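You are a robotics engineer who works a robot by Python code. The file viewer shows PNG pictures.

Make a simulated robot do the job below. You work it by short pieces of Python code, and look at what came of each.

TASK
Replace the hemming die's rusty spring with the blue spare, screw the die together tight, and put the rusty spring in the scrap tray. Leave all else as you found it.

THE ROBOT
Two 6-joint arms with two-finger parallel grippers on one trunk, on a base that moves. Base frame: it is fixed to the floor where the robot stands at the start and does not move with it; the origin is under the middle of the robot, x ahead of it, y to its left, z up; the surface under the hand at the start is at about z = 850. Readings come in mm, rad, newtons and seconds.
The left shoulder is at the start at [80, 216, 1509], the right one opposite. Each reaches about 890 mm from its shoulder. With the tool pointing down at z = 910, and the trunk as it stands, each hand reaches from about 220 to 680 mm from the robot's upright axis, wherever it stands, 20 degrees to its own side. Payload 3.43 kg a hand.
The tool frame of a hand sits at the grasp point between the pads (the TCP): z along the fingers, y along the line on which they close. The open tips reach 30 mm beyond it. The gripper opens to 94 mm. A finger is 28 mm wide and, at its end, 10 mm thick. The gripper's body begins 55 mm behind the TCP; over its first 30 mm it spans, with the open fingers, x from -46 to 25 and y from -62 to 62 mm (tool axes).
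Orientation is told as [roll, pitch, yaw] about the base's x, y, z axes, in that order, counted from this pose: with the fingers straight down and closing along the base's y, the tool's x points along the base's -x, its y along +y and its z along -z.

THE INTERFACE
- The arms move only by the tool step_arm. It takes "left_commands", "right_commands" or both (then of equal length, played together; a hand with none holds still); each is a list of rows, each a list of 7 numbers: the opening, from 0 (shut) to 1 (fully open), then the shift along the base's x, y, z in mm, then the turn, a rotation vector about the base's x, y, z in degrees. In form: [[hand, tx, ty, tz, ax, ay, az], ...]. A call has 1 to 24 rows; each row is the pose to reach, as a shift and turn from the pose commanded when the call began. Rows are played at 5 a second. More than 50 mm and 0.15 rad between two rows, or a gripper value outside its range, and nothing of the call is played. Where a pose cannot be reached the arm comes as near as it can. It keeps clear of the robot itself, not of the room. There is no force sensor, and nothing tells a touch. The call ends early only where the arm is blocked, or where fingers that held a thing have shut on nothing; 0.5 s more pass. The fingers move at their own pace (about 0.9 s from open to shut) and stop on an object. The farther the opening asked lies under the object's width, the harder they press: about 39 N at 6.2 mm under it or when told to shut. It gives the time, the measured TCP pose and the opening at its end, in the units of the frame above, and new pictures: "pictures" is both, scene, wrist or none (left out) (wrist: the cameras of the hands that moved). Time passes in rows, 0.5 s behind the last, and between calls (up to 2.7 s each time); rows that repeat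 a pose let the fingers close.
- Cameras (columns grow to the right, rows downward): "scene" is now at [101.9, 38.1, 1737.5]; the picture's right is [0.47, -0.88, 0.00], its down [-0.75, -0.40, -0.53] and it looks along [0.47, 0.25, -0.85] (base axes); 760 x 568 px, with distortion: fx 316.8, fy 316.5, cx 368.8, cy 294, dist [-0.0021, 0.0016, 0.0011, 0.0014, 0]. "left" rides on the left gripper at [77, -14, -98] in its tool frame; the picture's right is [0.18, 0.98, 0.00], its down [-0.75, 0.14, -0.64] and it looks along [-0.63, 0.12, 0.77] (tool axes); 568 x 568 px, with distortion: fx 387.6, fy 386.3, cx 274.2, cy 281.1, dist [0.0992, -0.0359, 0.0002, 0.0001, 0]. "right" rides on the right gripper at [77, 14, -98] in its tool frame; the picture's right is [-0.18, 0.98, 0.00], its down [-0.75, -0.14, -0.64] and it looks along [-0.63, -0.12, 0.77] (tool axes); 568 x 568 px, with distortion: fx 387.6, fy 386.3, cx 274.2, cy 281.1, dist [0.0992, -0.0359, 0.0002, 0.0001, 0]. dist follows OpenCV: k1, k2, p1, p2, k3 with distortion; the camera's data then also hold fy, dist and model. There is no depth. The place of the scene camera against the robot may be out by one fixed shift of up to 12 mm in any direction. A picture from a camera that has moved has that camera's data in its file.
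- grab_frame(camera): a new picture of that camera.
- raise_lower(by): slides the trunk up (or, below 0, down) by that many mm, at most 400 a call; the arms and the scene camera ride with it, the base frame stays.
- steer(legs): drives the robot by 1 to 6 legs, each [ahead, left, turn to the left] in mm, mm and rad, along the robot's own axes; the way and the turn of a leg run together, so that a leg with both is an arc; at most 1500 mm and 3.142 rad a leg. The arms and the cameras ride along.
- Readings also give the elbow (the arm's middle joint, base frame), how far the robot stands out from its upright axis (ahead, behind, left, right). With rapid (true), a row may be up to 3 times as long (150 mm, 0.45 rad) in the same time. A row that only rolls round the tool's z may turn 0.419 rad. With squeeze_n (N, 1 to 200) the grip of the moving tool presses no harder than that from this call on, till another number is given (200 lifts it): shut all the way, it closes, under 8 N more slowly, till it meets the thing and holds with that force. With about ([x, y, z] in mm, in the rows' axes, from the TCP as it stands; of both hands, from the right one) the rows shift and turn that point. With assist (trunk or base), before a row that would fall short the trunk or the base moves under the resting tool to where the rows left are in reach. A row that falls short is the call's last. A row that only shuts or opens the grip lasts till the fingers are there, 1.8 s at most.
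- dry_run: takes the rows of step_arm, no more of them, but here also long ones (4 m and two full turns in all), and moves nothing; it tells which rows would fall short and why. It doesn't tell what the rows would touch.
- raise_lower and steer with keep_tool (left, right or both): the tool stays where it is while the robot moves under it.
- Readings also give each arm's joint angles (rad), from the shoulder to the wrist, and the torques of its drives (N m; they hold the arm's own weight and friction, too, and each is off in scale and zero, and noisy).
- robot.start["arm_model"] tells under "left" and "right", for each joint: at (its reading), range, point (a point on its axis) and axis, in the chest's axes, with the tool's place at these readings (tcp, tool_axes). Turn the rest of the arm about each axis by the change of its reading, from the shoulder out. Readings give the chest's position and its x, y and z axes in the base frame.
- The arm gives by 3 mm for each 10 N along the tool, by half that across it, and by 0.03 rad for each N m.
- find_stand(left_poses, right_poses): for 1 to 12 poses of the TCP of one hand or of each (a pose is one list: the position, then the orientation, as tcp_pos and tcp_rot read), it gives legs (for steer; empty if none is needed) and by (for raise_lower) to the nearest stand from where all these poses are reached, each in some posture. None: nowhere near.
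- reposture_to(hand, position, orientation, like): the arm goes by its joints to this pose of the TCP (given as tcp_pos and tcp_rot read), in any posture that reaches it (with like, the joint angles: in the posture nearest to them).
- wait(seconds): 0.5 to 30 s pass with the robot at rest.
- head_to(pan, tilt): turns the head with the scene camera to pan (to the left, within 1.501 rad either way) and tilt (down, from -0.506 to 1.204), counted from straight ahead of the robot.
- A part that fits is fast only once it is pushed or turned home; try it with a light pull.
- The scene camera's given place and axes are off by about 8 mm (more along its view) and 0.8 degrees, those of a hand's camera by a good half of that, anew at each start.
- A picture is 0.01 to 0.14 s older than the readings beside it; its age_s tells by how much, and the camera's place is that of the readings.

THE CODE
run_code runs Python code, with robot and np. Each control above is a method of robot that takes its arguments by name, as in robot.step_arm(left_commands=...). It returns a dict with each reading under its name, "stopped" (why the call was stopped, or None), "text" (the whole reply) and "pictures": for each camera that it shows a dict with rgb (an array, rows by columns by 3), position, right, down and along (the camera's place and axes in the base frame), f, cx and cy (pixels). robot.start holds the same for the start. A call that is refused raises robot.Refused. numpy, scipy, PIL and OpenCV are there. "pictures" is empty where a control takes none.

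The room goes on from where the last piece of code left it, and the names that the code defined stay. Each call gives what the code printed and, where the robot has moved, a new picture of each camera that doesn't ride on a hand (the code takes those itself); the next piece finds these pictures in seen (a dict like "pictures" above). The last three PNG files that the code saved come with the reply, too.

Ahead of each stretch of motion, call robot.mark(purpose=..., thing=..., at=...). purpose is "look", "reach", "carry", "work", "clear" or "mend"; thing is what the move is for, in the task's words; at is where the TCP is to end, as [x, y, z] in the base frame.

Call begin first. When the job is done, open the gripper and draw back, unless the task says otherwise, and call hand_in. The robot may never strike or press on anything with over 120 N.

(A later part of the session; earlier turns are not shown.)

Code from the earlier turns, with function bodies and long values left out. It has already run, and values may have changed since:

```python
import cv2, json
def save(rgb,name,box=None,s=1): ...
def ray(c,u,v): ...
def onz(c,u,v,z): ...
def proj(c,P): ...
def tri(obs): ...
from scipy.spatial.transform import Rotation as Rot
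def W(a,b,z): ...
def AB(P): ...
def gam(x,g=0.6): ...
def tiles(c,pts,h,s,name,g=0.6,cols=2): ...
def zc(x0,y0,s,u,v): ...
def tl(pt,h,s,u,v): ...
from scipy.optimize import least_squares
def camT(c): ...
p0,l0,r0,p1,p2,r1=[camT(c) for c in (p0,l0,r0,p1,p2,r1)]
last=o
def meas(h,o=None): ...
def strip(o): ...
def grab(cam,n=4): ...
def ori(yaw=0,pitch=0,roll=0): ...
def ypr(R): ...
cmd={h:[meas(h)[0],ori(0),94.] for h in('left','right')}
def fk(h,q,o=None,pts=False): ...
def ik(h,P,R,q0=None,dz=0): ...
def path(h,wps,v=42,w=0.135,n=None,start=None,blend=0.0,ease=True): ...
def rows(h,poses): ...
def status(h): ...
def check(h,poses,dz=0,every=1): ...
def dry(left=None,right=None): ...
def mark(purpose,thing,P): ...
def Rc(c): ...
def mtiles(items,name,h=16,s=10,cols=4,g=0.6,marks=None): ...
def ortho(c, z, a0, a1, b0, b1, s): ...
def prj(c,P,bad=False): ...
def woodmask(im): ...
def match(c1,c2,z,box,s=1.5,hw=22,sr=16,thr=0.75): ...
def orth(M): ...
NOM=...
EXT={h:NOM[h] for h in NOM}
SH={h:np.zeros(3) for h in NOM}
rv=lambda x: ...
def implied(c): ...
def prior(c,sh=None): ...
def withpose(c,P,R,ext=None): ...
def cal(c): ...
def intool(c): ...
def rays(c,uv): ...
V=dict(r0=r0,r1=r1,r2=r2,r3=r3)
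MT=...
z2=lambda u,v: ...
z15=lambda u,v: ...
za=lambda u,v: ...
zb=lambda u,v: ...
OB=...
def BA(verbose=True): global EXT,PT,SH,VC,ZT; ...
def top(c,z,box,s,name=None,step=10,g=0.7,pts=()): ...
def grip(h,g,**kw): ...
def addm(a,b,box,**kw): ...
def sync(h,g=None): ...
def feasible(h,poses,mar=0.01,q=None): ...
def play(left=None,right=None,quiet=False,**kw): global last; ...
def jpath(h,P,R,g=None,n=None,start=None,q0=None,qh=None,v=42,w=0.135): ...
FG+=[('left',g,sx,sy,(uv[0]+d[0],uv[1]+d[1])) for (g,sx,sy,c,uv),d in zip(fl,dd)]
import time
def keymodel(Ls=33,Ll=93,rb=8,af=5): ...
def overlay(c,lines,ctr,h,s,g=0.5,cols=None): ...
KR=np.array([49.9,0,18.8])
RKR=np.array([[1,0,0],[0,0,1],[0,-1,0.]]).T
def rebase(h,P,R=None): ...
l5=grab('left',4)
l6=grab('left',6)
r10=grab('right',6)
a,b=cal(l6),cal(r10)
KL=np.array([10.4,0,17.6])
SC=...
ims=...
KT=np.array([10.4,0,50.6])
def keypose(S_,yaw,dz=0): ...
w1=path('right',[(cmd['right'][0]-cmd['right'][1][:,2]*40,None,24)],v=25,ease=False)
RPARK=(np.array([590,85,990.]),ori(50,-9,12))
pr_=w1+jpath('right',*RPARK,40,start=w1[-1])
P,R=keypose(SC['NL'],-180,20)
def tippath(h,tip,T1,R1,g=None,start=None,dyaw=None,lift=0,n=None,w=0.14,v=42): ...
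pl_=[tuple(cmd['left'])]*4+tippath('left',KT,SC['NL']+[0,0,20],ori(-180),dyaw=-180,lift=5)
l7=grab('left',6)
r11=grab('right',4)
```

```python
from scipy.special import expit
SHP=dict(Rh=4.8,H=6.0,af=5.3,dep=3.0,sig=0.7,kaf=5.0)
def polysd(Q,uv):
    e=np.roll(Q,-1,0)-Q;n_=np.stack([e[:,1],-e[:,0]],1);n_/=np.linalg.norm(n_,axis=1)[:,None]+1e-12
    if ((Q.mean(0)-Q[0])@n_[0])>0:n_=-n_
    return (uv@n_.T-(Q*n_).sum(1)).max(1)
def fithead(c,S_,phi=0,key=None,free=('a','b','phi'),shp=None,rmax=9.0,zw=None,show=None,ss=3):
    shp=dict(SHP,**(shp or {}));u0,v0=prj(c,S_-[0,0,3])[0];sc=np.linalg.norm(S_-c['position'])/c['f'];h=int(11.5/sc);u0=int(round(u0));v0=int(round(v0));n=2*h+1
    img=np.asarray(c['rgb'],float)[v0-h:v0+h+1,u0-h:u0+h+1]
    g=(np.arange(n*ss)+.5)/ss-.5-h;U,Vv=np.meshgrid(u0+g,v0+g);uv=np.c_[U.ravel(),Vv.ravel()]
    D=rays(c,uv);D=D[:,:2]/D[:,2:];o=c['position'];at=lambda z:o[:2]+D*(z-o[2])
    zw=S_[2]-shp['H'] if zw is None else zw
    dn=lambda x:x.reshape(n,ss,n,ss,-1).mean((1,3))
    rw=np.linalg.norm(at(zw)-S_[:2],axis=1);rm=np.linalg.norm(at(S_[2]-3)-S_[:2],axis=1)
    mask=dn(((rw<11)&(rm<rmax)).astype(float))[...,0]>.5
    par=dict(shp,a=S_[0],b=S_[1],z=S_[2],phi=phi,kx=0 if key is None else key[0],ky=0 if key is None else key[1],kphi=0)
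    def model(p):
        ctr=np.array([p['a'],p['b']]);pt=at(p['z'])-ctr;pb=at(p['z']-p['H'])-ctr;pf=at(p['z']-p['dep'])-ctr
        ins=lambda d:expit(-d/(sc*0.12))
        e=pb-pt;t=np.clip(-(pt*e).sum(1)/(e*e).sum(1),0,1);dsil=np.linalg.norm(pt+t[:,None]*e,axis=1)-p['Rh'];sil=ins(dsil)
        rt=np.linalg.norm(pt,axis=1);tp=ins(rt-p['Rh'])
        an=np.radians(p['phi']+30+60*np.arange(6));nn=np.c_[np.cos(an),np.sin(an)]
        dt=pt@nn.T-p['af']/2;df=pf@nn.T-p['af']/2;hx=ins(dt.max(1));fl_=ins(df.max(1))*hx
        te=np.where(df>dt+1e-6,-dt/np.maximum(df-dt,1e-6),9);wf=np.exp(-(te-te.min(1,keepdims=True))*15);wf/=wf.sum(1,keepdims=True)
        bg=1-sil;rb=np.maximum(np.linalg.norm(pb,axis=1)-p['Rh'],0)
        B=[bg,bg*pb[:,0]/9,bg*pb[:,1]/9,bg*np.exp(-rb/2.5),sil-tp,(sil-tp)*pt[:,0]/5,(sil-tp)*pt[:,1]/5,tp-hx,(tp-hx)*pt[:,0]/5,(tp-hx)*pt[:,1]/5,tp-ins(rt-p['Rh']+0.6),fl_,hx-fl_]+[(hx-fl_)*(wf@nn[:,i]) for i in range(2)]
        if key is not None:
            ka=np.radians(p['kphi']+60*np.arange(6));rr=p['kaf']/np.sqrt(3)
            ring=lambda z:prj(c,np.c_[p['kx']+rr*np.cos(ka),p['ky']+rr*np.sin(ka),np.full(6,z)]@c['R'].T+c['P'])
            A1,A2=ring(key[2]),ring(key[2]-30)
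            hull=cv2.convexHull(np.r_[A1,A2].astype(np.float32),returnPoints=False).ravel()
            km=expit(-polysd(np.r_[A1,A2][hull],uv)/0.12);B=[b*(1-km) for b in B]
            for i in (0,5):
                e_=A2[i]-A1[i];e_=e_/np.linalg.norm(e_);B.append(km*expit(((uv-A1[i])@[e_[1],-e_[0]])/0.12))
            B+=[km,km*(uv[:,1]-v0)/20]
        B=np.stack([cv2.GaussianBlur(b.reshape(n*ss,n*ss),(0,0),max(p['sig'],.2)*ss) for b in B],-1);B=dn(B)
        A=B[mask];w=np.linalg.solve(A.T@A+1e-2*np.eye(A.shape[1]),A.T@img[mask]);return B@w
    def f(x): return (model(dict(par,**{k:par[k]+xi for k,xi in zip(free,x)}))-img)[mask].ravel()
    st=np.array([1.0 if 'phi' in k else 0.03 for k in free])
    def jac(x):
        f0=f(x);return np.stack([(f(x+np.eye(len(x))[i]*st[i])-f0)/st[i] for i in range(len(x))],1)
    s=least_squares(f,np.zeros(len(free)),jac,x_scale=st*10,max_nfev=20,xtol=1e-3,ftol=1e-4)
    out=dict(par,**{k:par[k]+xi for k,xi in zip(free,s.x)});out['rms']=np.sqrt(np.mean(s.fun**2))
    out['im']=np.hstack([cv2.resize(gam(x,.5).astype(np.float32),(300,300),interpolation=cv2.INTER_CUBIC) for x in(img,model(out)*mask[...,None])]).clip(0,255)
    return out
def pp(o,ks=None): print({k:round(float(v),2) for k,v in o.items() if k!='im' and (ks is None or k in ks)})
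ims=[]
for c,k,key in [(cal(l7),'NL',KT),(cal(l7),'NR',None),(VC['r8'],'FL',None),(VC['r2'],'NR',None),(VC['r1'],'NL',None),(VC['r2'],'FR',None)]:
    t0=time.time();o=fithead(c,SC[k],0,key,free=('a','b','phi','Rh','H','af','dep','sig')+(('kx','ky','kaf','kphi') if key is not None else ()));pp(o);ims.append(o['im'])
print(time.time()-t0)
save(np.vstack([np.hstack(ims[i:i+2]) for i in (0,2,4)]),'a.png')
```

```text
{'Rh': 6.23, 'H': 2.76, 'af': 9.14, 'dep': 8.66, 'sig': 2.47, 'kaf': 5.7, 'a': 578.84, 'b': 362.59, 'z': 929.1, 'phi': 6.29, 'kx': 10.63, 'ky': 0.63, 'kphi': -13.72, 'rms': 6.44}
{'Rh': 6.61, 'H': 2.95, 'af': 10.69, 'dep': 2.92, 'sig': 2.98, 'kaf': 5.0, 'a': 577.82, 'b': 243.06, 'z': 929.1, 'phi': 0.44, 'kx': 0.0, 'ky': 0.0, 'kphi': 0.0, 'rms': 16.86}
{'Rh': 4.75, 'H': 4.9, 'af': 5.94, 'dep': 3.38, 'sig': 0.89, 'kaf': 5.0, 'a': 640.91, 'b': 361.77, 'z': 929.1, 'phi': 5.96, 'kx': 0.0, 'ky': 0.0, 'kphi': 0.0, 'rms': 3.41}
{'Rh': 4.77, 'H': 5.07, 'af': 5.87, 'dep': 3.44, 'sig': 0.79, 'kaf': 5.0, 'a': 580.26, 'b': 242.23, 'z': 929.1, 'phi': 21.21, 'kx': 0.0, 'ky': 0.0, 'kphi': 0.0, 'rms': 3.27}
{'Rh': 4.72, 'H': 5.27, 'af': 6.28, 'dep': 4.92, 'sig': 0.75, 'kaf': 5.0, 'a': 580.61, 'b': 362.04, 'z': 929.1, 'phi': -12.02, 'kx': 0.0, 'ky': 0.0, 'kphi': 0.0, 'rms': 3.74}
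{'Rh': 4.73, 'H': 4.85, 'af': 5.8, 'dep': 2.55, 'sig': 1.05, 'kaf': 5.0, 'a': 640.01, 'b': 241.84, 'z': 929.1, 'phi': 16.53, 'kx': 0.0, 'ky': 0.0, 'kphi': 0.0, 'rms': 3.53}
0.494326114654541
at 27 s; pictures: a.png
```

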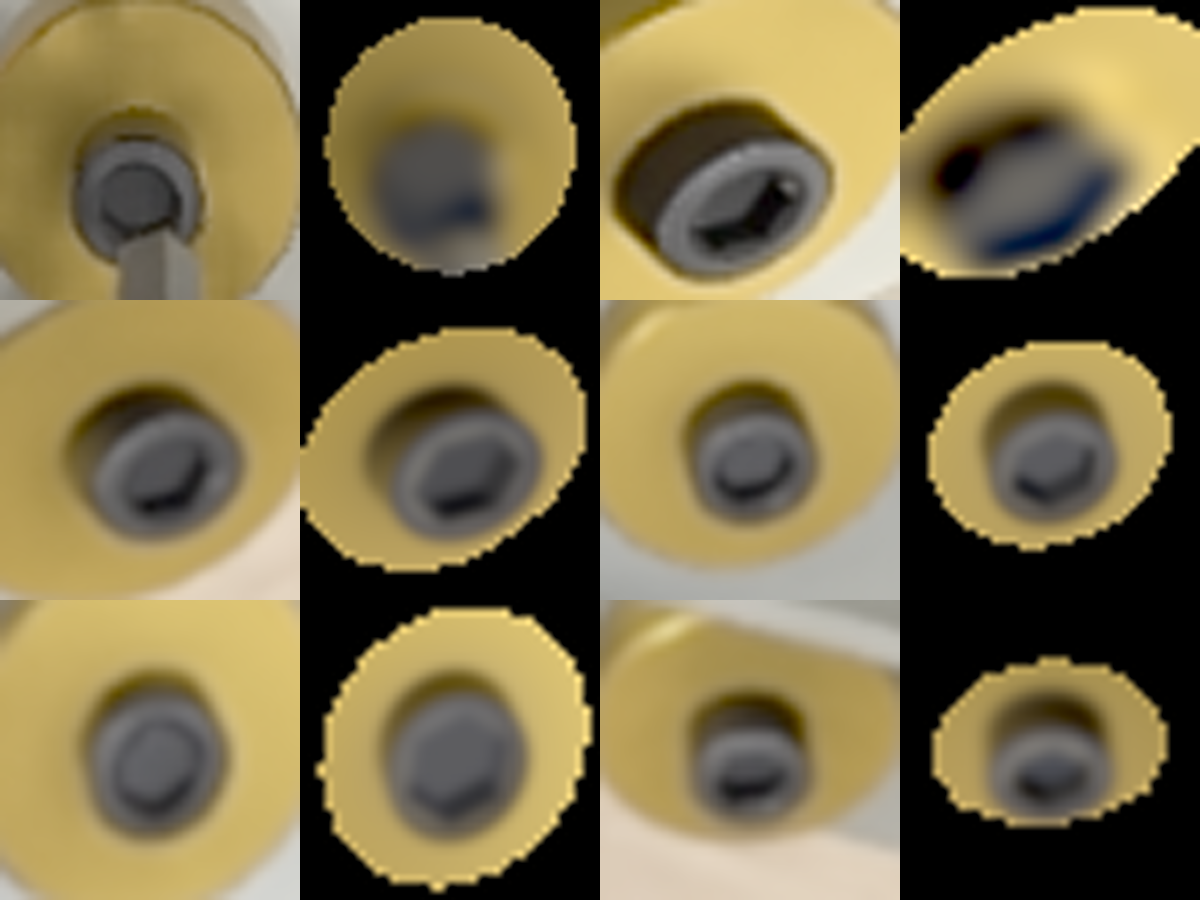

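```python
SHP.update(Rh=4.75,H=5.0,af=5.5,dep=3.2,sig=0.7)
def centre(c,S_,key=None,phi=0,**kw):
    o=fithead(c,S_,phi,key,free=('a','b'),shp=dict(sig=1.5),**kw);S2=np.array([o['a'],o['b'],S_[2]])
    o=fithead(c,S2,phi,key,free=('a','b','sig')+(('kx','ky') if key is not None else ()),shp=dict(sig=.5 if c['name']=='left' else .8),**kw);o['S']=np.array([o['a'],o['b'],S_[2]]);return o
def pp(o,ks=('a','b','z','phi','kx','ky','sig','rms')): print({k:round(float(o[k]),2) for k in ks if k in o})
V.update(l5=l5,l7=l7,r11=r11)
ims=[]
for v,k,key,d in [('l7','NL',KT,-1.5),('l7','NR',None,-1.5),('r8','FL',None,0),('r1','FL',None,0),('r1','NL',None,0),('r1','NR',None,0),('r1','FR',None,0),('r2','NR',None,0),('r2','FR',None,0),('r2','NL',None,0),('l4','NL',None,0),('r11','NR',None,0)]:
    c=cal(V[v]);o=centre(c,SC[k]+[d,0,0],key,rmax=7);print(v,k,end=' ');pp(o);OB[k][v]=tuple(prj(c,o['S'])[0]);ims.append(o['im'])
save(np.vstack([np.hstack(ims[i:i+3]) for i in (0,3,6,9)]),'a.png',s=.7)
V.pop('l5')
addm('l7','r1',(450,620,150,520));addm('l7','l4',(450,620,150,520));addm('l7','r2',(450,620,150,520));addm('r11','r2',(450,820,0,320));addm('r11','r7',(450,820,0,320))
BA()
```

```text
l7 NL {'a': 577.62, 'b': 362.6, 'z': 929.1, 'phi': 0.0, 'kx': 10.88, 'ky': 0.11, 'sig': 0.54, 'rms': 6.72}
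l7 NR {'a': 577.49, 'b': 242.71, 'z': 929.1, 'phi': 0.0, 'kx': 0.0, 'ky': 0.0, 'sig': 0.92, 'rms': 11.82}
r8 FL {'a': 641.64, 'b': 361.92, 'z': 929.1, 'phi': 0.0, 'kx': 0.0, 'ky': 0.0, 'sig': 0.81, 'rms': 4.0}
r1 FL {'a': 640.9, 'b': 361.34, 'z': 929.1, 'phi': 0.0, 'kx': 0.0, 'ky': 0.0, 'sig': 0.77, 'rms': 3.86}
r1 NL {'a': 580.92, 'b': 361.6, 'z': 929.1, 'phi': 0.0, 'kx': 0.0, 'ky': 0.0, 'sig': 0.8, 'rms': 3.71}
r1 NR {'a': 580.47, 'b': 241.51, 'z': 929.1, 'phi': 0.0, 'kx': 0.0, 'ky': 0.0, 'sig': 0.92, 'rms': 6.29}
r1 FR {'a': 640.51, 'b': 241.21, 'z': 929.1, 'phi': 0.0, 'kx': 0.0, 'ky': 0.0, 'sig': 0.84, 'rms': 4.41}
r2 NR {'a': 579.31, 'b': 242.32, 'z': 929.1, 'phi': 0.0, 'kx': 0.0, 'ky': 0.0, 'sig': 0.77, 'rms': 3.8}
r2 FR {'a': 638.98, 'b': 241.99, 'z': 929.1, 'phi': 0.0, 'kx': 0.0, 'ky': 0.0, 'sig': 0.92, 'rms': 3.47}
r2 NL {'a': 579.77, 'b': 361.89, 'z': 929.1, 'phi': 0.0, 'kx': 0.0, 'ky': 0.0, 'sig': 0.88, 'rms': 3.38}
l4 NL {'a': 580.96, 'b': 362.32, 'z': 929.1, 'phi': 0.0, 'kx': 0.0, 'ky': 0.0, 'sig': 0.68, 'rms': 7.01}
r11 NR {'a': 579.2, 'b': 241.43, 'z': 929.1, 'phi': 0.0, 'kx': 0.0, 'ky': 0.0, 'sig': 0.91, 'rms': 3.51}
l7 r1 0 
l7 l4 15 [ 0.479 -3.336]
l7 r2 1 [ 0.305 -2.046]
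r11 r2 83 [-0.429 -0.079]
r11 r7 85 [-0.44  -0.719]
rms 0.6153021382186434 
L [-9.77   2.226  4.198 -0.251  0.277 -0.095 -0.248 -0.492 -0.607] 
R [-0.346  0.368  1.836 -0.167 -0.176 -0.08   1.279  0.94  -0.809] 
sd [0.219 0.207 0.537 0.069 0.075 0.06  0.367 0.344 0.326 0.198 0.179 0.526 0.051 0.052 0.055 0.282 0.287 0.267 0.51  0.082 0.525] 
zt,w,tip [849.87   13.469  27.264] finger res [-1.  -0.7  0.6  1.5 -0.2 -1.  -1.2 -2.   0.6  0.2  1.4  2.   0.3  1.4 -0.5 -3.1  1.4  0.1  2.1  0.2 -2.7  0.7 -0.9  0.5 -0.1  2.   1.7 -0.6  0.4 -0.8  0.
  0.1 -0.2 -0.1 -0.7  0.9  2.3  0.8 -1.3 -0.1 -1.7 -1.3  2.3  0.5 -1.8 -0.3]
r0 [-0.108  0.661  0.174  0.087 -0.029 -0.029] vs read [-0.259  1.428  0.605] vs cam [ 0.043 -0.105 -0.256]
r1 [-0.52   0.429 -0.358  0.041  0.015 -0.014] vs read [ 0.009  0.586 -0.428] vs cam [-1.049  0.272 -0.288]
r2 [ 0.398 -0.307  0.458  0.04   0.011 -0.003] vs read [ 0.492 -0.677  0.546] vs cam [0.305 0.062 0.37 ]
r3 [ 0.395 -0.146  0.148 -0.053  0.001  0.016] vs read [ 0.488 -0.416 -0.154] vs cam [0.302 0.125 0.45 ]
r4 [ 0.01   0.476 -0.068  0.02  -0.032 -0.008] vs read [-0.543 -0.204 -0.029] vs cam [ 0.562  1.156 -0.106]
l1 [ 0.196  0.117 -0.038 -0.008 -0.035 -0.071] vs read [-0.388  0.389 -0.097] vs cam [ 0.781 -0.156  0.021]
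l2 [ 0.071  0.13  -0.045  0.038 -0.011 -0.019] vs read [ 0.526 -1.096 -0.316] vs cam [-0.384  1.357  0.226]
l3 [-0.634 -0.324 -0.243  0.022  0.053  0.052] vs read [-0.616 -0.327 -0.546] vs cam [-0.653 -0.321  0.06 ]
l4 [-0.307 -0.005 -0.099 -0.003  0.007 -0.016] vs read [-0.563  0.043 -0.073] vs cam [-0.051 -0.054 -0.125]
r7 [-0.041 -0.332  0.023 -0.007  0.027 -0.018] vs read [ 0.115  0.053 -0.135] vs cam [-0.197 -0.716  0.181]
r8 [-0.801 -0.11  -0.372 -0.007  0.082  0.064] vs read [-0.543 -0.017  0.233] vs cam [-1.059 -0.203 -0.976]
l7 [ 2.285 -0.252  0.035 -0.034 -0.043 -0.059] vs read [ 2.882 -0.107  0.455] vs cam [ 1.688 -0.397 -0.385]
r11 [ 0.14  -0.205  0.413  0.047 -0.089 -0.1  ] vs read [-0.783 -0.056  0.105] vs cam [ 1.062 -0.354  0.72 ]
NR [579.795 242.212 929.183] [0.1, 0.2, 0.2, 0.2, 0.2]
NL [580.211 362.187 929.203] [0.2, 0.2, 0.4, 0.3]
FR [639.693 241.924 929.183] [0.0, 0.0, 0.0]
h1 [538.693 -42.836 860.143] [0.0, 0.0]
h2 [538.936   0.717 860.335] [0.4, 0.1, 0.2]
ktip [ 533.614 -108.202  867.058] [0.2, 0.3, 0.3]
rib [601.906 217.856 939.22 ] [0.4, 0.2, 0.4]
base [562.047 208.862 871.15 ] [0.9, 0.9, 0.2]
baseL [562.943 396.469 870.997] [0.6, 0.6, 0.1, 0.7]
plate [564.973 225.687 915.453] [0.3, 0.2]
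plate2 [573.33  217.312 916.166] [1.1, 0.8]
ribfoot [601.545 217.624 916.598] [0.0, 0.0]
ribL [603.234 386.301 939.207] [0.6, 0.7, 0.0]
five [ 533.264 -156.266  868.864] [0.1, 0.0]
restc [ 586.779 -181.187  863.033] [0.6, 0.4]
restd [ 508.659 -179.822  860.236] [0.3, 0.2]
reste [ 587.119 -132.694  864.406] [0.1, 0.0]
FL [637.997 361.516 932.754] [0.2, 0.1]
h4 [539.408  88.705 859.774] [0.0, 0.0]
at 27 s; pictures: a.png
```

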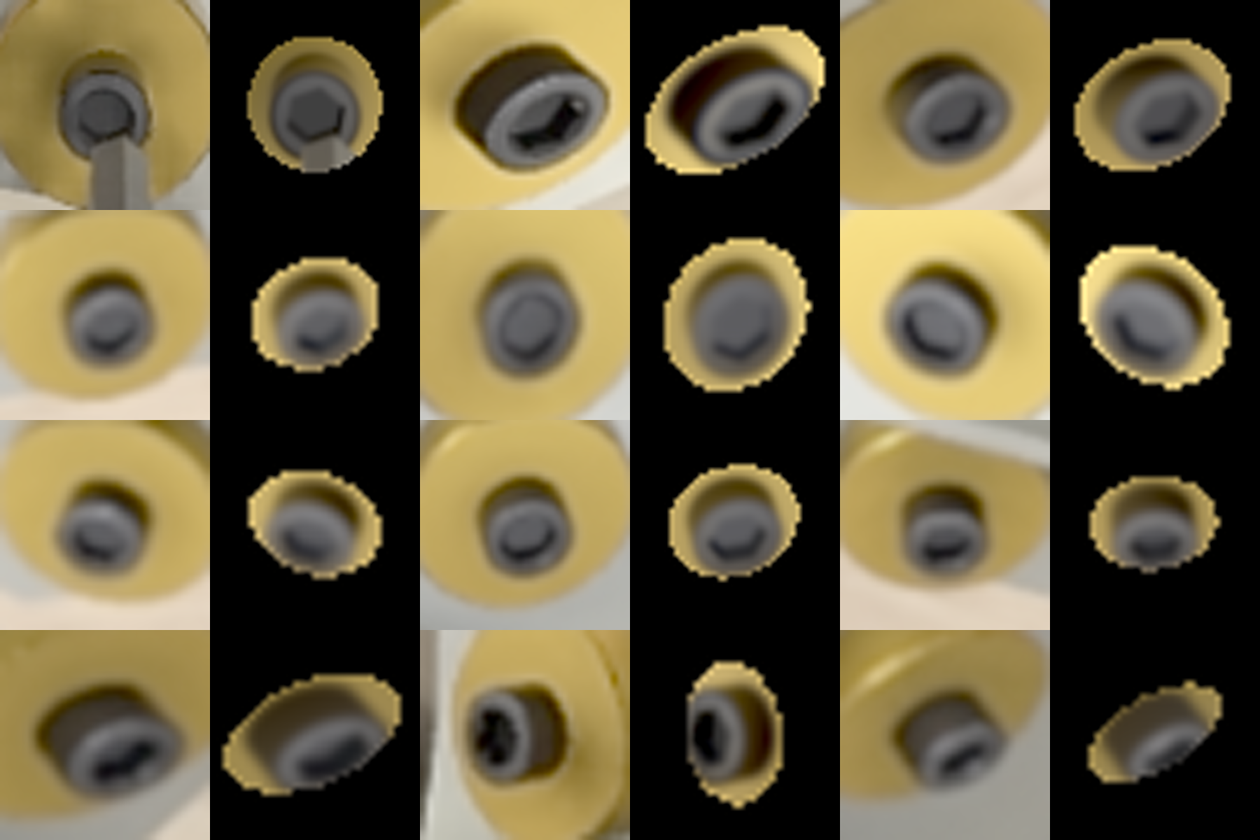

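```python
OB.pop('FL')
FGall=FG;FG=[f for f in FGall if f[0]=='right'][:1]
BA(False)
for v in V: print(v,VC[v]['P']-meas(V[v]['name'],V[v]['rd'])[0], VC[v]['P']-V[v]['cmd'][0] if 'cmd' in V[v] else '')
print('finger pts by free mount:')
for h,g,sx,sy,uv in FGall:
    c=withpose(r0,np.zeros(3),np.eye(3),EXT[h]);print(h,g,sx,sy,onz(c,*uv,27.3)-[0,sy*g/2,0])
```

```text
rms 0.5438718201497469 
L [-7.856  2.462  4.354 -0.283  0.184 -0.104 -0.222 -0.593 -0.689] 
R [ 1.018  0.711  1.541 -0.171 -0.178 -0.084  1.264  1.008 -0.756] 
sd [0.477 0.486 0.655 0.073 0.079 0.071 0.371 0.352 0.335 0.457 0.492 0.661 0.052 0.053 0.066 0.284 0.287 0.273 0.686 0.657 0.832] 
zt,w,tip [849.551  13.883  28.432] finger res [ 0.7 -0.3]
r0 [-0.135  0.845  0.65 ] 
r1 [ 0.211  0.225 -0.455] 
r2 [ 0.769 -0.718  0.437] [ 0.912  0.013 -0.363]
r3 [ 0.154 -0.446 -0.234] [-0.476 -0.074 -0.634]
r4 [-0.891 -0.254 -0.289] [-0.752  0.623 -1.289]
l1 [-0.34   0.532 -0.025] [1.09  0.598 0.175]
l2 [ 0.672 -1.007 -0.259] [  9.509  93.939 -10.163]
l3 [-0.424 -0.239 -0.468] [ 24.112 221.101 -24.03 ]
l4 [-0.15   0.064  0.156] [-2.754  0.463  0.694]
r7 [ 0.1    0.216 -0.139] [ -32.578 -382.427  -32.242]
r8 [-0.306 -0.022 -0.012] [ 0.411 -1.857 -0.215]
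l7 [0.647 0.22  0.594] [ 0.712 -0.199  1.294]
r11 [-0.58   0.053  0.149] [-0.082  1.588 -0.051]
finger pts by free mount:
right 94 1 -1 [14.422  0.352 27.3  ]
right 94 -1 -1 [-11.813   0.212  27.3  ]
right 94 1 1 [14.398  0.504 27.3  ]
right 94 -1 1 [-13.049   0.776  27.3  ]
right 73.4 1 -1 [14.727  0.095 27.3  ]
right 73.4 -1 -1 [-11.6     0.056  27.3  ]
right 73.4 1 1 [15.014  0.354 27.3  ]
right 73.4 -1 1 [-13.386   0.534  27.3  ]
right 35.4 1 -1 [14.752 -0.055 27.3  ]
right 35.4 -1 -1 [-12.16   -0.285  27.3  ]
right 35.4 1 1 [14.715  1.034 27.3  ]
left 94 1 -1 [15.35   0.523 27.3  ]
left 94 -1 -1 [-11.167   0.365  27.3  ]
left 94 1 1 [14.988 -0.016 27.3  ]
left 94 -1 1 [-12.043   0.325  27.3  ]
left 66.2 1 -1 [15.223  0.313 27.3  ]
left 66.2 1 1 [15.173  0.371 27.3  ]
left 66.2 -1 1 [-11.458   0.425  27.3  ]
left 48.9 1 -1 [15.284 -0.185 27.3  ]
left 48.9 1 1 [15.233  0.619 27.3  ]
left 48.9 -1 1 [-12.102   0.9    27.3  ]
left 26.2 1 -1 [15.229 -0.223 27.3  ]
left 26.2 1 1 [15.195  0.748 27.3  ]
at 27 s; pictures: none, as the robot has not moved
```

```python
import inspect
FX=1.5
def BA(verbose=True):
    global EXT,SH,PT,VC,ZT
    vn=list(V);pn=list(OB);hs=['left','right']
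    X0=[tri([(cal(V[v]),*uv) for v,uv in OB[k].items()])[0] for k in pn]
    pr={v:(meas(V[v]['name'],V[v]['rd']),implied(V[v])) for v in vn};prR={v:orth(pr[v][0][1]+pr[v][1][1]) for v in vn}
    def un(x):
        ext={h:(NOM[h][0]+x[9*i:9*i+3],rv(x[9*i+3:9*i+6])@NOM[h][1]) for i,h in enumerate(hs)};sh={h:x[9*i+6:9*i+9] for i,h in enumerate(hs)}
        d=x[22:22+6*len(vn)].reshape(-1,6);dR=rv(d[:,3:])
        vc={v:withpose(V[v],(pr[v][0][0]+pr[v][1][0]-sh[V[v]['name']])/2+d[i,:3],dR[i]@prR[v],ext[V[v]['name']]) for i,v in enumerate(vn)}
        return ext,sh,d,vc,x[22+6*len(vn):].reshape(-1,3)
    def f(x):
        ext,sh,d,vc,X=un(x);res=[x[:18]/np.tile([5,5,5,.4,.4,.4,3,3,3],2),[(x[18]-850)/3,(x[19]-12)/3,(x[20]-29)/2.0,x[21]/3],(d/[.5,.5,.5,.1,.1,.1]).ravel()]
        for v in vn: res.append((pr[v][1][0]-sh[V[v]['name']]-pr[v][0][0])/0.7)
        for a,b,u1,u2 in MT:
            D=rays(vc[a],u1);Pw=vc[a]['position']+D*((x[18]-vc[a]['position'][2])/D[:,2])[:,None];res.append((prj(vc[b],Pw)-u2).ravel()/0.5)
        for k,Xk in zip(pn,X):
            for v,uv in OB[k].items(): res.append((prj(vc[v],Xk)[0]-uv)/0.5)
        for h,g,sx,sy,uv in FG: res.append((prj(withpose(r0,np.zeros(3),np.eye(3),ext[h]),np.array([x[21]+sx*x[19],sy*g/2,x[20]]))[0]-uv)/0.9)
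        return np.concatenate(res)
    s=least_squares(f,np.r_[np.zeros(18),850,12,30,0,np.zeros(6*len(vn)),np.ravel(X0)],loss='soft_l1',f_scale=2,x_scale='jac')
    EXT,SH,d,VC,X=un(s.x);PT=dict(zip(pn,X));ZT=s.x[18]
    sd=np.sqrt(np.diag(np.linalg.inv(s.jac.T@s.jac)))
    print('rms',np.sqrt(np.mean(s.fun**2)),'\nL',s.x[:9],'\nR',s.x[9:18],'\nsd',sd[:22],'\nzt,w,tip,fx',s.x[18:22])
    if verbose:
        for v,e in zip(vn,d): print(v,e)
        for k in pn: print(k,PT[k])
FG=FGall;BA()
SC={k:np.r_[PT[k][:2],np.mean([PT[j][2] for j in('NR','NL','FR')])] for k in('NR','NL','FR')};SC['FL']=SC['NL']+SC['FR']-SC['NR']
print(tri([(cal(l6),*prj(intool(l6),np.array([12.5,.2,50.6]))[0]),(cal(r10),215-350/3+68/3,160-350/3+210/3)])[0],cal(l6)['P']+cal(l6)['R']@[12.5,.2,50.6])
KT=np.array([12.6,0.2,50.6])
o=centre(VC['l7'],SC['NL'],KT);pp(o)
print('socket in tool',VC['l7']['R'].T@(o['S']-VC['l7']['P']))
def hexfit(c,o,key=None):
    S_=o['S'];key=None if key is None else np.array([o['kx'],o['ky'],key[2]])
    ph=np.arange(-30,30,5.);e=[]
    for p_ in ph:
        q=fithead(c,S_,p_,key,free=('dep',),shp=dict(sig=o['sig']),rmax=5.2);e.append(q['rms']**2)
    e=np.array(e);z=-(e*np.exp(6j*np.radians(ph))).mean()
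    return np.degrees(np.angle(z))/6,abs(z)/e.mean()*2
print(hexfit(VC['l7'],o,KT))
for v,k in [('l7','NR'),('r2','NR'),('r1','NR'),('r8','FL'),('r1','FL'),('r1','NL'),('r1','FR'),('r2','FR')]:
    print(v,k,hexfit(VC[v],centre(VC[v],SC[k],rmax=7)))
save(np.hstack([top(VC['l7'],SC[k][2],(SC[k][0]-8,SC[k][0]+8,SC[k][1]-8,SC[k][1]+8),30,step=100,g=0.45)[:475,:475] for k in('NL','NR')]),'a.png')
```

```text
rms 0.5677711176089469 
L [-8.081  2.153  4.132 -0.284  0.212 -0.139 -0.136 -0.517 -0.593] 
R [ 1.226  0.289  1.6   -0.163 -0.175 -0.135  1.215  0.957 -0.82 ] 
sd [0.399 0.217 0.554 0.069 0.074 0.062 0.365 0.345 0.328 0.367 0.192 0.536 0.051 0.052 0.056 0.282 0.287 0.268 0.528 0.098 0.551 0.36 ] 
zt,w,tip,fx [849.572  13.419  26.813   1.749]
r0 [ 0.273  0.144  0.266  0.055 -0.046 -0.034]
r1 [-0.165  0.204 -0.277  0.031 -0.009 -0.007]
r2 [ 0.715 -0.209  0.445  0.043 -0.003  0.006]
r3 [-0.021 -0.2    0.092 -0.054  0.026  0.039]
r4 [-0.4    0.428 -0.324  0.016 -0.025  0.009]
l1 [ 0.119  0.327 -0.03   0.012 -0.02  -0.039]
l2 [ 0.13   0.196 -0.116  0.034 -0.009 -0.01 ]
l3 [-0.532 -0.282 -0.31   0.017  0.058  0.062]
l4 [-0.013 -0.122 -0.093 -0.034 -0.017 -0.022]
r7 [-0.123 -0.111  0.137 -0.01   0.034 -0.006]
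r8 [-0.467 -0.032 -0.41  -0.032  0.09   0.075]
l7 [ 0.205 -0.341  0.091 -0.037 -0.009 -0.037]
r11 [ 0.304  0.018  0.605  0.052 -0.085 -0.09 ]
NR [579.014 241.696 928.959]
NL [579.298 362.003 928.912]
FR [639.017 241.484 928.973]
h1 [538.193 -44.014 859.8  ]
h2 [538.332  -0.376 860.017]
ktip [ 533.209 -109.565  866.774]
rib [601.17  217.314 939.011]
base [561.248 208.254 870.762]
baseL [561.918 396.312 870.68 ]
plate [564.121 225.12  915.232]
plate2 [572.497 216.739 915.951]
ribfoot [600.788 217.079 916.395]
ribL [602.267 386.161 939.038]
five [ 532.933 -157.756  868.639]
restc [ 586.583 -182.656  862.791]
restd [ 508.311 -181.402  860.039]
reste [ 586.872 -134.054  864.141]
h4 [538.684  87.836 859.427]
[547.256 396.494 984.216] [547.582 396.698 984.481]
{'a': 579.29, 'b': 362.08, 'z': 928.95, 'phi': 0.0, 'kx': 12.43, 'ky': 0.25, 'sig': 0.54, 'rms': 6.79}
socket in tool [ 8.87  -0.348 71.91 ]
(np.float64(-1.5407638759100661), np.float64(0.0503353190889756))
l7 NR (np.float64(16.888937813282407), np.float64(0.016760785179810042))
r2 NR (np.float64(4.42064203497172), np.float64(0.04221592881925626))
r1 NR (np.float64(-28.643935090701476), np.float64(0.06198083196796345))
r8 FL (np.float64(8.318540760252972), np.float64(0.06619770809100337))
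r1 FL (np.float64(26.225565454633227), np.float64(0.017582646846560815))
r1 NL (np.float64(-10.02594379801857), np.float64(0.056645946992255974))
r1 FR (np.float64(-2.476968507387224), np.float64(0.04911805249444153))
r2 FR (np.float64(-9.968182538262289), np.float64(0.03374067617840664))
at 27 s; pictures: a.png
```

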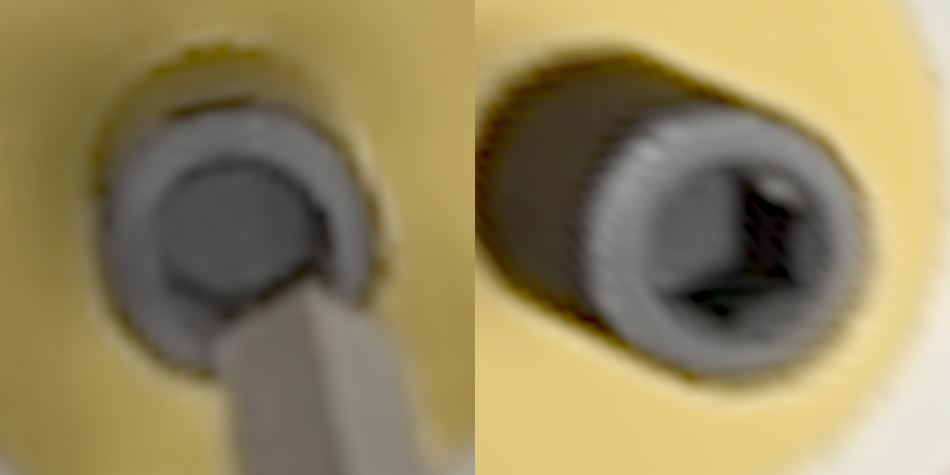

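```python
SHP.update(af=5.1,Rm=3.1,dep=3.5)
def fithead(c,S_,phi=0,key=None,free=('a','b','phi'),shp=None,rmax=9.0,zw=None,ss=3,inner=False):
    shp=dict(SHP,**(shp or {}));u0,v0=prj(c,S_-[0,0,0 if inner else 2.5])[0];sc=np.linalg.norm(S_-c['position'])/c['f'];h=int((7.5 if inner else 11.5)/sc);u0=int(round(u0));v0=int(round(v0));n=2*h+1
    img=np.asarray(c['rgb'],float)[v0-h:v0+h+1,u0-h:u0+h+1]
    if inner: img=np.repeat((img@[.3,.59,.11])[...,None],3,-1)
    g=(np.arange(n*ss)+.5)/ss-.5-h;U,Vv=np.meshgrid(u0+g,v0+g);uv=np.c_[U.ravel(),Vv.ravel()]
    D=rays(c,uv);D=D[:,:2]/D[:,2:];o=c['position'];at=lambda z:o[:2]+D*(z-o[2])
    zw=ZW if zw is None else zw
    dn=lambda x:x.reshape(n,ss,n,ss,-1).mean((1,3))
    rw=np.linalg.norm(at(zw)-S_[:2],axis=1);rm=np.linalg.norm(at(S_[2]-2.5)-S_[:2],axis=1)
    mask=dn(((np.linalg.norm(at(S_[2])-S_[:2],axis=1)<3.6) if inner else (rw<11)&(rm<rmax)).astype(float))[...,0]>.5
    par=dict(shp,a=S_[0],b=S_[1],z=S_[2],phi=phi,kx=0 if key is None else key[0],ky=0 if key is None else key[1],kphi=0)
    def model(p):
        ctr=np.array([p['a'],p['b']]);pt=at(p['z'])-ctr;pb=at(p['z']-p['H'])-ctr;pf=at(p['z']-p['dep'])-ctr;ph=at(p['z']-0.4)-ctr
        ins=lambda d:expit(-d/(sc*0.12))
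        e=pb-pt;t=np.clip(-(pt*e).sum(1)/(e*e).sum(1),0,1);dsil=np.linalg.norm(pt+t[:,None]*e,axis=1)-p['Rh'];sil=ins(dsil)
        rt=np.linalg.norm(pt,axis=1);tp=ins(rt-p['Rh']);mo=ins(rt-p['Rm'])
        an=np.radians(p['phi']+30+60*np.arange(6));nn=np.c_[np.cos(an),np.sin(an)]
        dt=ph@nn.T-p['af']/2;df=pf@nn.T-p['af']/2;hx=ins(dt.max(1))*mo;fl_=ins(df.max(1))*hx
        te=np.where(df>dt+1e-6,-dt/np.maximum(df-dt,1e-6),9);wf=np.exp(-(te-te.min(1,keepdims=True))*15);wf/=wf.sum(1,keepdims=True)
        bg=1-sil;rb=np.maximum(np.linalg.norm(pb,axis=1)-p['Rh'],0)
        B=[bg,bg*pb[:,0]/9,bg*pb[:,1]/9,bg*np.exp(-rb/2.5),sil-tp,(sil-tp)*pt[:,0]/5,(sil-tp)*pt[:,1]/5,tp-ins(rt-p['Rh']+0.6)]
        if inner: B=[];tp=tp*0+1
        B+=[tp-mo,(tp-mo)*pt[:,0]/5,(tp-mo)*pt[:,1]/5,mo-hx,(mo-hx)*pt[:,0]/3,(mo-hx)*pt[:,1]/3,fl_,hx-fl_]+[(hx-fl_)*(wf@nn[:,i]) for i in range(2)]
        if key is not None:
            ka=np.radians(p['kphi']+60*np.arange(6));rr=p['kaf']/np.sqrt(3)
            ring=lambda z:prj(c,np.c_[p['kx']+rr*np.cos(ka),p['ky']+rr*np.sin(ka),np.full(6,z)]@c['R'].T+c['P'])
            zk=min(key[2],(c['R'].T@(S_-c['P']))[2]+0.4)
            A1,A2=ring(zk),ring(key[2]-30)
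            hull=cv2.convexHull(np.r_[A1,A2].astype(np.float32),returnPoints=False).ravel()
            km=expit(-polysd(np.r_[A1,A2][hull],uv)/0.12);B=[b*(1-km) for b in B]
            for i in (0,5):
                e_=A2[i]-A1[i];e_=e_/np.linalg.norm(e_);B.append(km*expit(((uv-A1[i])@[e_[1],-e_[0]])/0.12))
            B+=[km,km*(uv[:,1]-v0)/20]
        B=np.stack([cv2.GaussianBlur(b.reshape(n*ss,n*ss),(0,0),max(p['sig'],.2)*ss) for b in B],-1);B=dn(B)
        A=B[mask];w=np.linalg.solve(A.T@A+1e-2*np.eye(A.shape[1]),A.T@img[mask]);return B@w
    if key is not None:   # leave out what the fingers hide
        ct=intool(c);Dt=rays(ct,uv);xf=ct['position'][0]+Dt[:,0]/Dt[:,2]*(27.5-ct['position'][2]);mask&=dn((xf>16.2).astype(float))[...,0]>.5
    def f(x): return (model(dict(par,**{k:par[k]+xi for k,xi in zip(free,x)}))-img)[mask].ravel()
    st=np.array([1.0 if 'phi' in k else 0.03 for k in free])
    def jac(x):
        f0=f(x);return np.stack([(f(x+np.eye(len(x))[i]*st[i])-f0)/st[i] for i in range(len(x))],1)
    s=least_squares(f,np.zeros(len(free)),jac,x_scale=st*10,max_nfev=20,xtol=1e-3,ftol=1e-4,**(dict(bounds=(-.3,.3)) if inner else {}))
    out=dict(par,**{k:par[k]+xi for k,xi in zip(free,s.x)});out['rms']=np.sqrt(np.mean(s.fun**2))
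    out['im']=np.hstack([cv2.resize(gam(x,.5).astype(np.float32),(300,300),interpolation=cv2.INTER_CUBIC) for x in(img,model(out)*mask[...,None])]).clip(0,255)
    return out
ZW=SC['NL'][2]-5
def hexfit(c,o,key=None):
    S_=o['S'];key=None if key is None else np.array([o['kx'],o['ky'],key[2]])
    ph=np.arange(-30,30,6.);e=np.array([fithead(c,S_,p_,key,free=('a','b'),shp=dict(sig=0.45 if c['name']=='left' else 0.8),inner=True)['rms']**2 for p_ in ph])
    z=-(e*np.exp(6j*np.radians(ph))).mean()
    return round(float(np.degrees(np.angle(z))/6),1),round(float(abs(z)/e.mean()*2),2),round(float(np.sqrt(e.min())),2)
print(hexfit(VC['l7'],o,KT))
for v,k in [('l7','NR'),('r2','NR'),('r1','NR'),('r8','FL'),('r1','FL'),('r1','NL'),('r1','FR'),('r2','FR')]:
    print(v,k,hexfit(VC[v],centre(VC[v],SC[k],rmax=7)))
KT=np.array([12.43,0.25,50.8])
c=VC['l7'];tip=c['P']+c['R']@KT
d=o['S']+[0,0,2.0]-tip;print(d)
mark('reach','screw',cmd['left'][0]+d)
play(left=path('left',[(cmd['left'][0]+d,ori(-180),0)],v=9))
def look(k,phi=0,n=4,hexa=False,show=True,S_=None):
    global lk
    c=cal(grab('left',n));S_=SC[k] if S_ is None else S_;o=centre(c,S_,KT,phi);o['c']=c
    o['tip']=c['P']+c['R']@[o['kx'],o['ky'],KT[2]];o['d']=o['S']-o['tip']
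    print(k,'S',o['S'],'key',round(o['kx'],2),round(o['ky'],2),'socket-tip',o['d'],'rms',round(o['rms'],1),hexfit(c,o,KT) if hexa else '')
    if show: save(np.hstack([overlay(intool(c),[],(275,150),37.5,8),np.vstack([o['im'][:,:300],o['im'][:,300:]])]),'a.png')
    lk=o;return o
o=look('NL')
```

```text
(2.8, 0.08, 2.48)
l7 NR (-11.3, 0.04, 6.09)
r2 NR (19.7, 0.1, 2.74)
r1 NR (3.1, 0.42, 1.87)
r8 FL (8.0, 0.25, 2.75)
r1 FL (7.3, 0.09, 2.49)
r1 NL (-4.4, 0.19, 2.45)
r1 FR (-2.9, 0.17, 2.47)
r2 FR (-21.6, 0.15, 3.13)
[ -3.674   0.636 -19.089]
left t 28.0 pos [567.123 362.352 980.7  ] ypr [-179.805   -0.286   -0.057] err [ 0.798 -0.484  0.089] [0.057 0.287 0.195] open 4.2 
   q [-0.613, 0.243, 0.0, 1.508, 0.003, -1.756, -2.525] tau [2.11, 11.97, -0.39, 6.46, 0.03, 0.13, -0.13] chest z 1508.7
NL S [579.427 361.861 928.948] key 12.23 0.3 socket-tip [ 0.909 -0.354 -1.013] rms 6.1
at 28 s; pictures: scene, a.png
```

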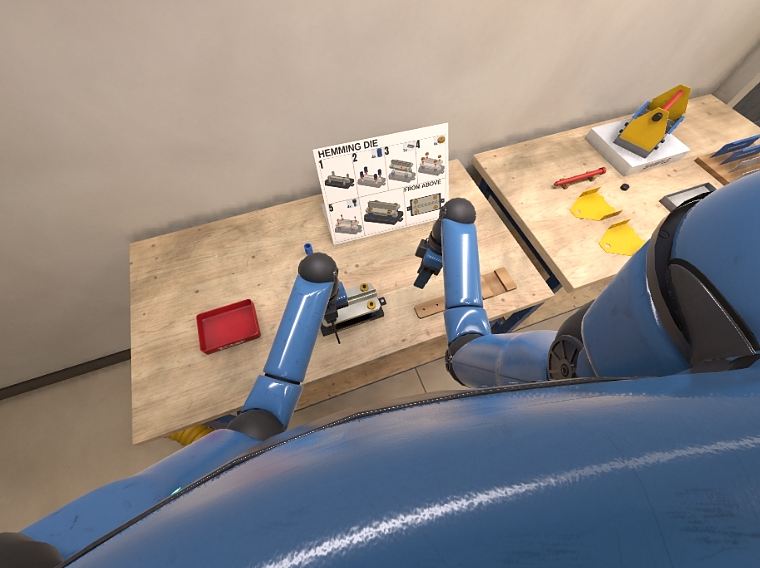

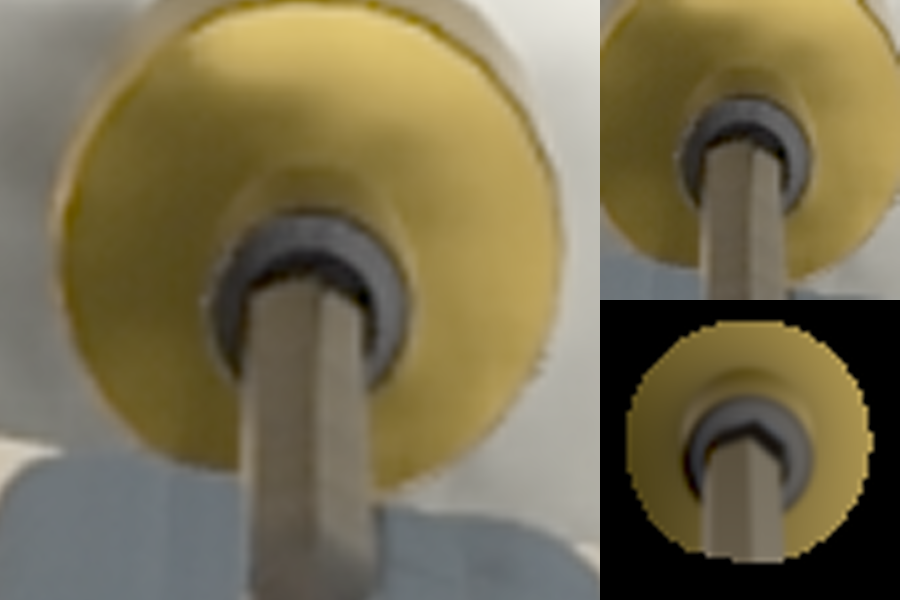

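```python
P,R,_=cmd['left'];d=np.array([.55,-.35,0])
mark('work','screw',P+d-[0,0,5])
play(left=[(P+d-[0,0,z],R,0) for z in (0.7,2,3.5,5)])
o=look('NL');print(o['c']['P']-cmd['left'][0])
r12=grab('right',4);save(overlay(cal(r12),[],prj(cal(r12),SC['NL'])[0],30,10),'b.png')
```

```text
left t 29.4 pos [568.034 361.248 975.9  ] ypr [-179.805   -0.286   -0.057] err [ 1.158 -1.238  0.289] [0.057 0.287 0.195] open 4.2 
   q [-0.613, 0.244, 0.0, 1.494, 0.003, -1.742, -2.525] tau [1.94, 11.53, -0.55, 4.74, -0.09, 0.48, -0.13] chest z 1508.8
NL S [579.879 361.786 928.948] key 11.93 0.38 socket-tip [0.685 0.226 3.585] rms 4.5 
[ 0.645 -0.669  0.612]
at 29 s; pictures: scene, a.png, b.png
```

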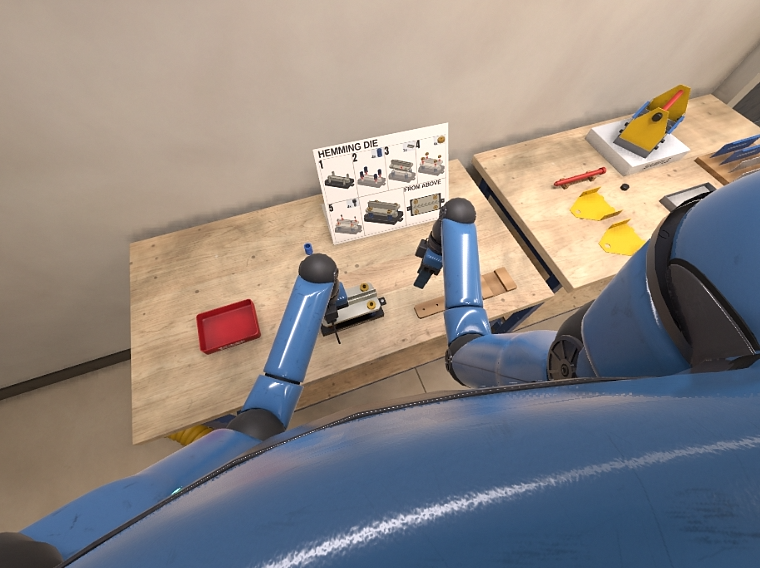

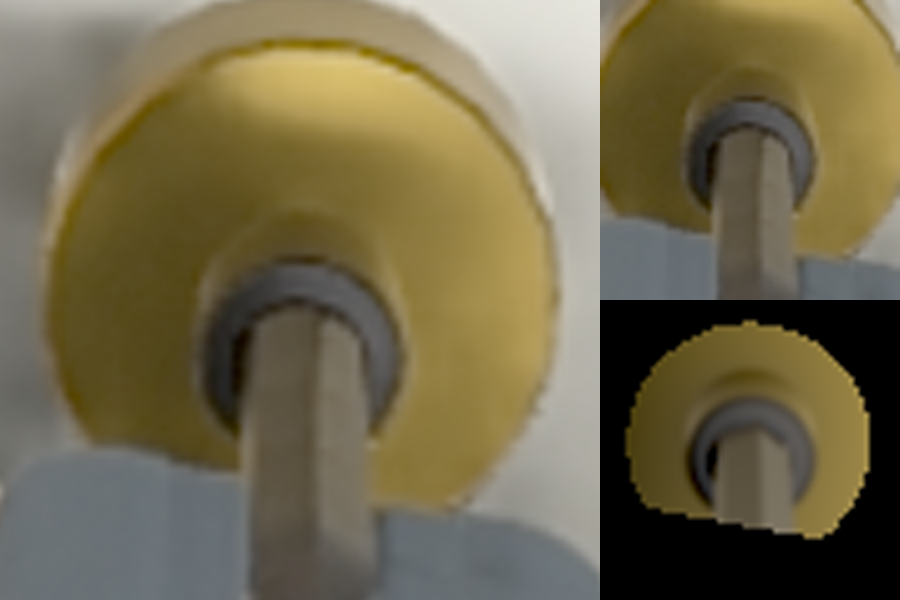

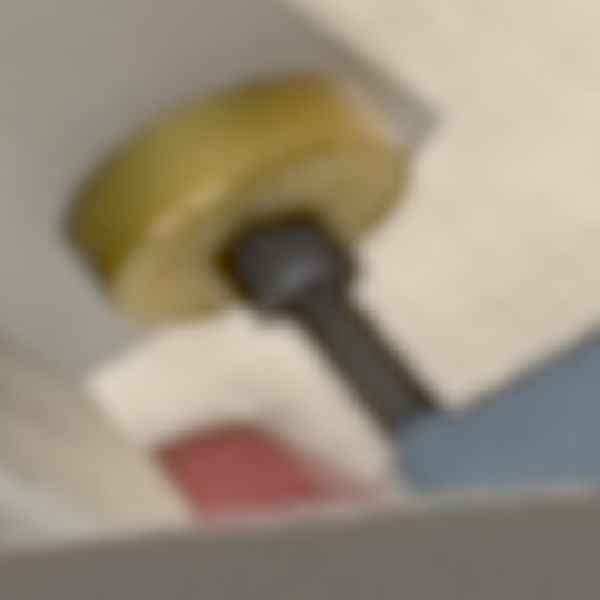

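```python
def Rz(d): return Rot.from_euler('z',d,degrees=True).as_matrix()
def turnpath(h,tip,deg,dz=0,step=8.3,start=None,n=None,shift=(0,0,0)):
    P0,Ra,g=start or cmd[h];T0=P0+Ra@tip;n=n or int(np.ceil(abs(deg)/step));out=[]
    for t in np.arange(1,n+1)/n:
        R=Rz(deg*t)@Ra;out.append((T0+np.array([0,0,dz*t])+np.array(shift)*t-R@tip,R,g))
    return out
KT=np.array([12.35,0.28,50.8])
play(left=turnpath('left',KT,12,step=3))
o=look('NL')
```

```text
left t 30.5 pos [567.85  358.407 976.6  ] ypr [-168.346    0.057   -0.172] err [ 0.763 -1.505  0.989] [ 0.18  -0.021 -0.346] open 4.2 
   q [-0.62, 0.248, 0.0, 1.487, -0.003, -1.737, -2.32] tau [1.69, 12.11, -0.38, 5.07, 0.05, 0.51, -0.09] chest z 1507.6
NL S [580.467 361.438 928.948] key 12.08 0.28 socket-tip [0.344 0.149 3.238] rms 8.3
at 30 s; pictures: scene, a.png
```

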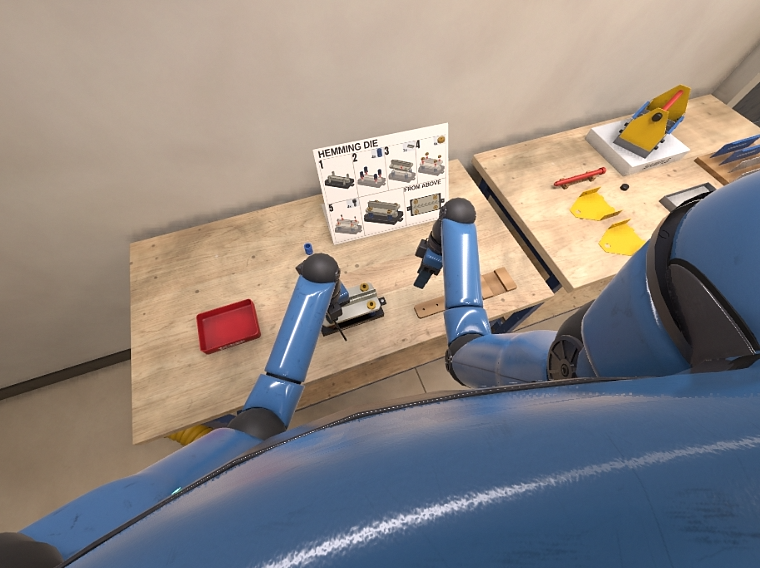

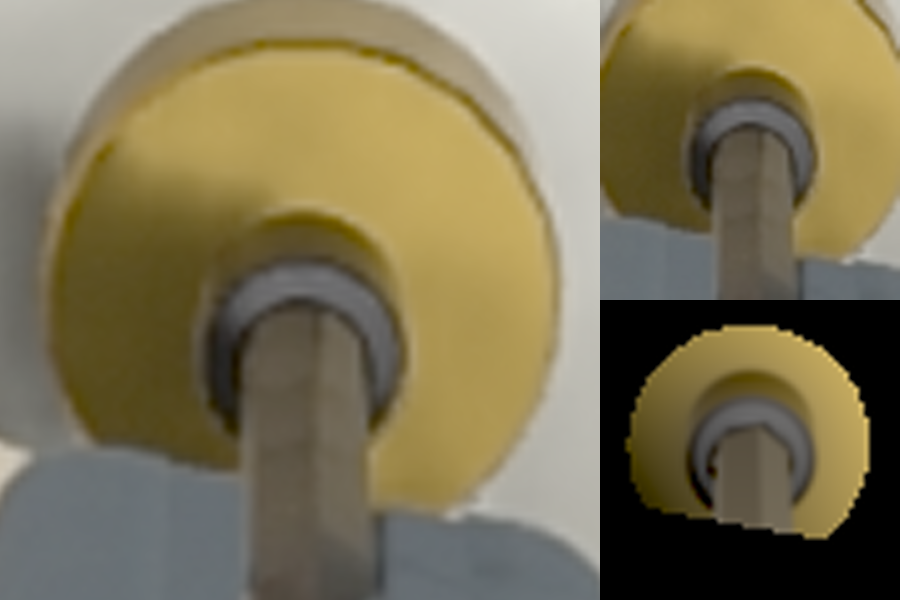

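```python
play(left=turnpath('left',KT,15,step=4))
if last['left_opening']<4.8 and abs(last['left_joint torques'][6])<0.7:
    play(left=turnpath('left',KT,25,step=6))
o=look('NL')
```

```text
left t 31.6 pos [568.501 356.717 977.3  ] ypr [-153.209   -0.172   -0.344] err [ 0.406 -0.131  1.689] [ 0.229  0.309 -0.209] open 4.2 
   q [-0.623, 0.26, 0.0, 1.471, 0.0, -1.738, -2.051] tau [1.34, 12.56, -0.41, 5.25, 0.11, 0.58, -0.1] chest z 1507.6
left t 32.9 pos [572.943 352.405 976.7  ] ypr [-128.056    0.286   -0.172] err [ 1.541 -0.242  1.089] [ 0.332 -0.041 -0.056] open 4.2 
   q [-0.628, 0.271, 0.0, 1.457, -0.005, -1.73, -1.607] tau [0.59, 11.15, -0.49, 5.3, 0.5, 0.19, -0.07] chest z 1507.6
NL S [579.557 362.932 928.948] key 9.91 0.59 socket-tip [0.584 3.131 3.227] rms 14.6
at 33 s; pictures: scene, a.png
```

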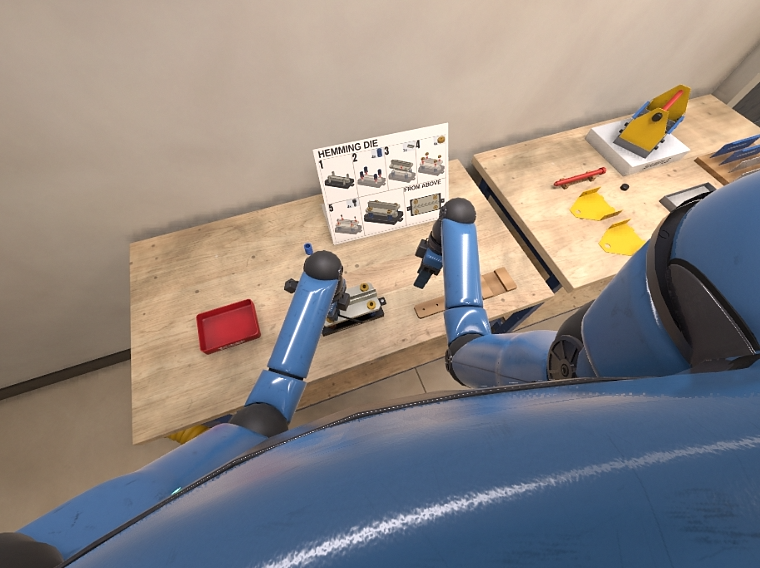

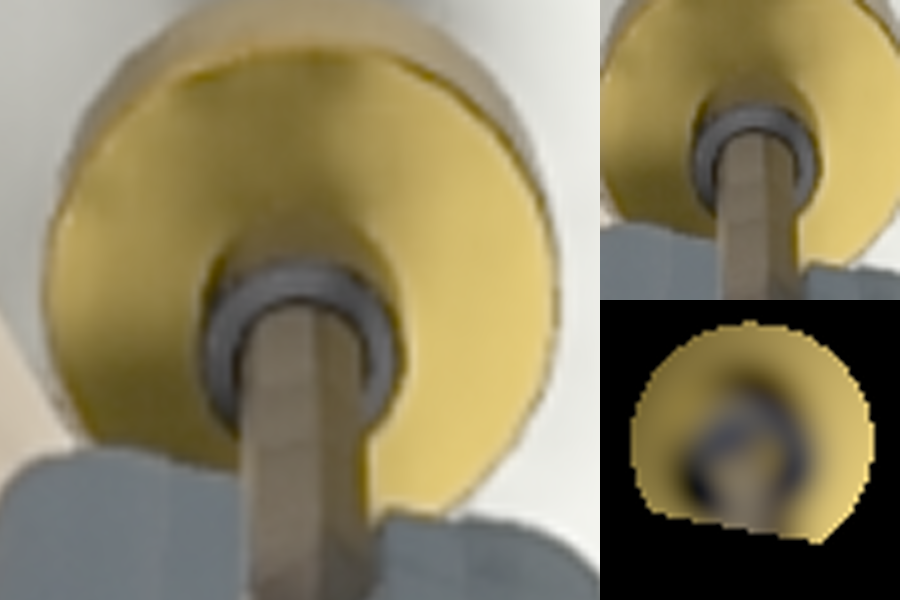

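```python
r12=r12;r13=grab('right',6)
play(left=turnpath('left',KT,128,dz=0.5,shift=(.4,0,0)))
la=grab('left',3)
play(left=turnpath('left',KT,128,dz=0.4))
lb=grab('left',3);r14=grab('right',6)
save(np.hstack([overlay(intool(c),[],(275,150),37.5,8) for c in(la,lb)]),'a.png')
save(np.hstack([overlay(cal(c),[],prj(cal(r12),SC['NL'])[0],22,10) for c in(r11,r12,r14)]),'b.png')
```

```text
left t 36.5 pos [591.524 362.355 977.6  ] ypr [-0.286  0.401  0.286] err [-0.451  0.429  1.489] [ 0.287  0.4   -0.287] open 4.2 
   q [-0.585, 0.307, 0.0, 1.405, -0.002, -1.721, 0.579] tau [1.46, 14.71, -0.26, 6.97, 0.16, 1.37, -0.05] chest z 1507.6
left t 40.0 pos [571.778 370.607 977.5  ] ypr [127.827  -0.057   0.057] err [-0.465 -1.504  0.989] [ 0.01   0.08  -0.173] open 4.2 
   q [-0.59, 0.237, 0.0, 1.504, 0.0, -1.742, 2.82] tau [1.89, 11.93, -0.26, 5.17, -0.02, 0.46, -0.09] chest z 1507.6
at 40 s; pictures: scene, a.png, b.png
```

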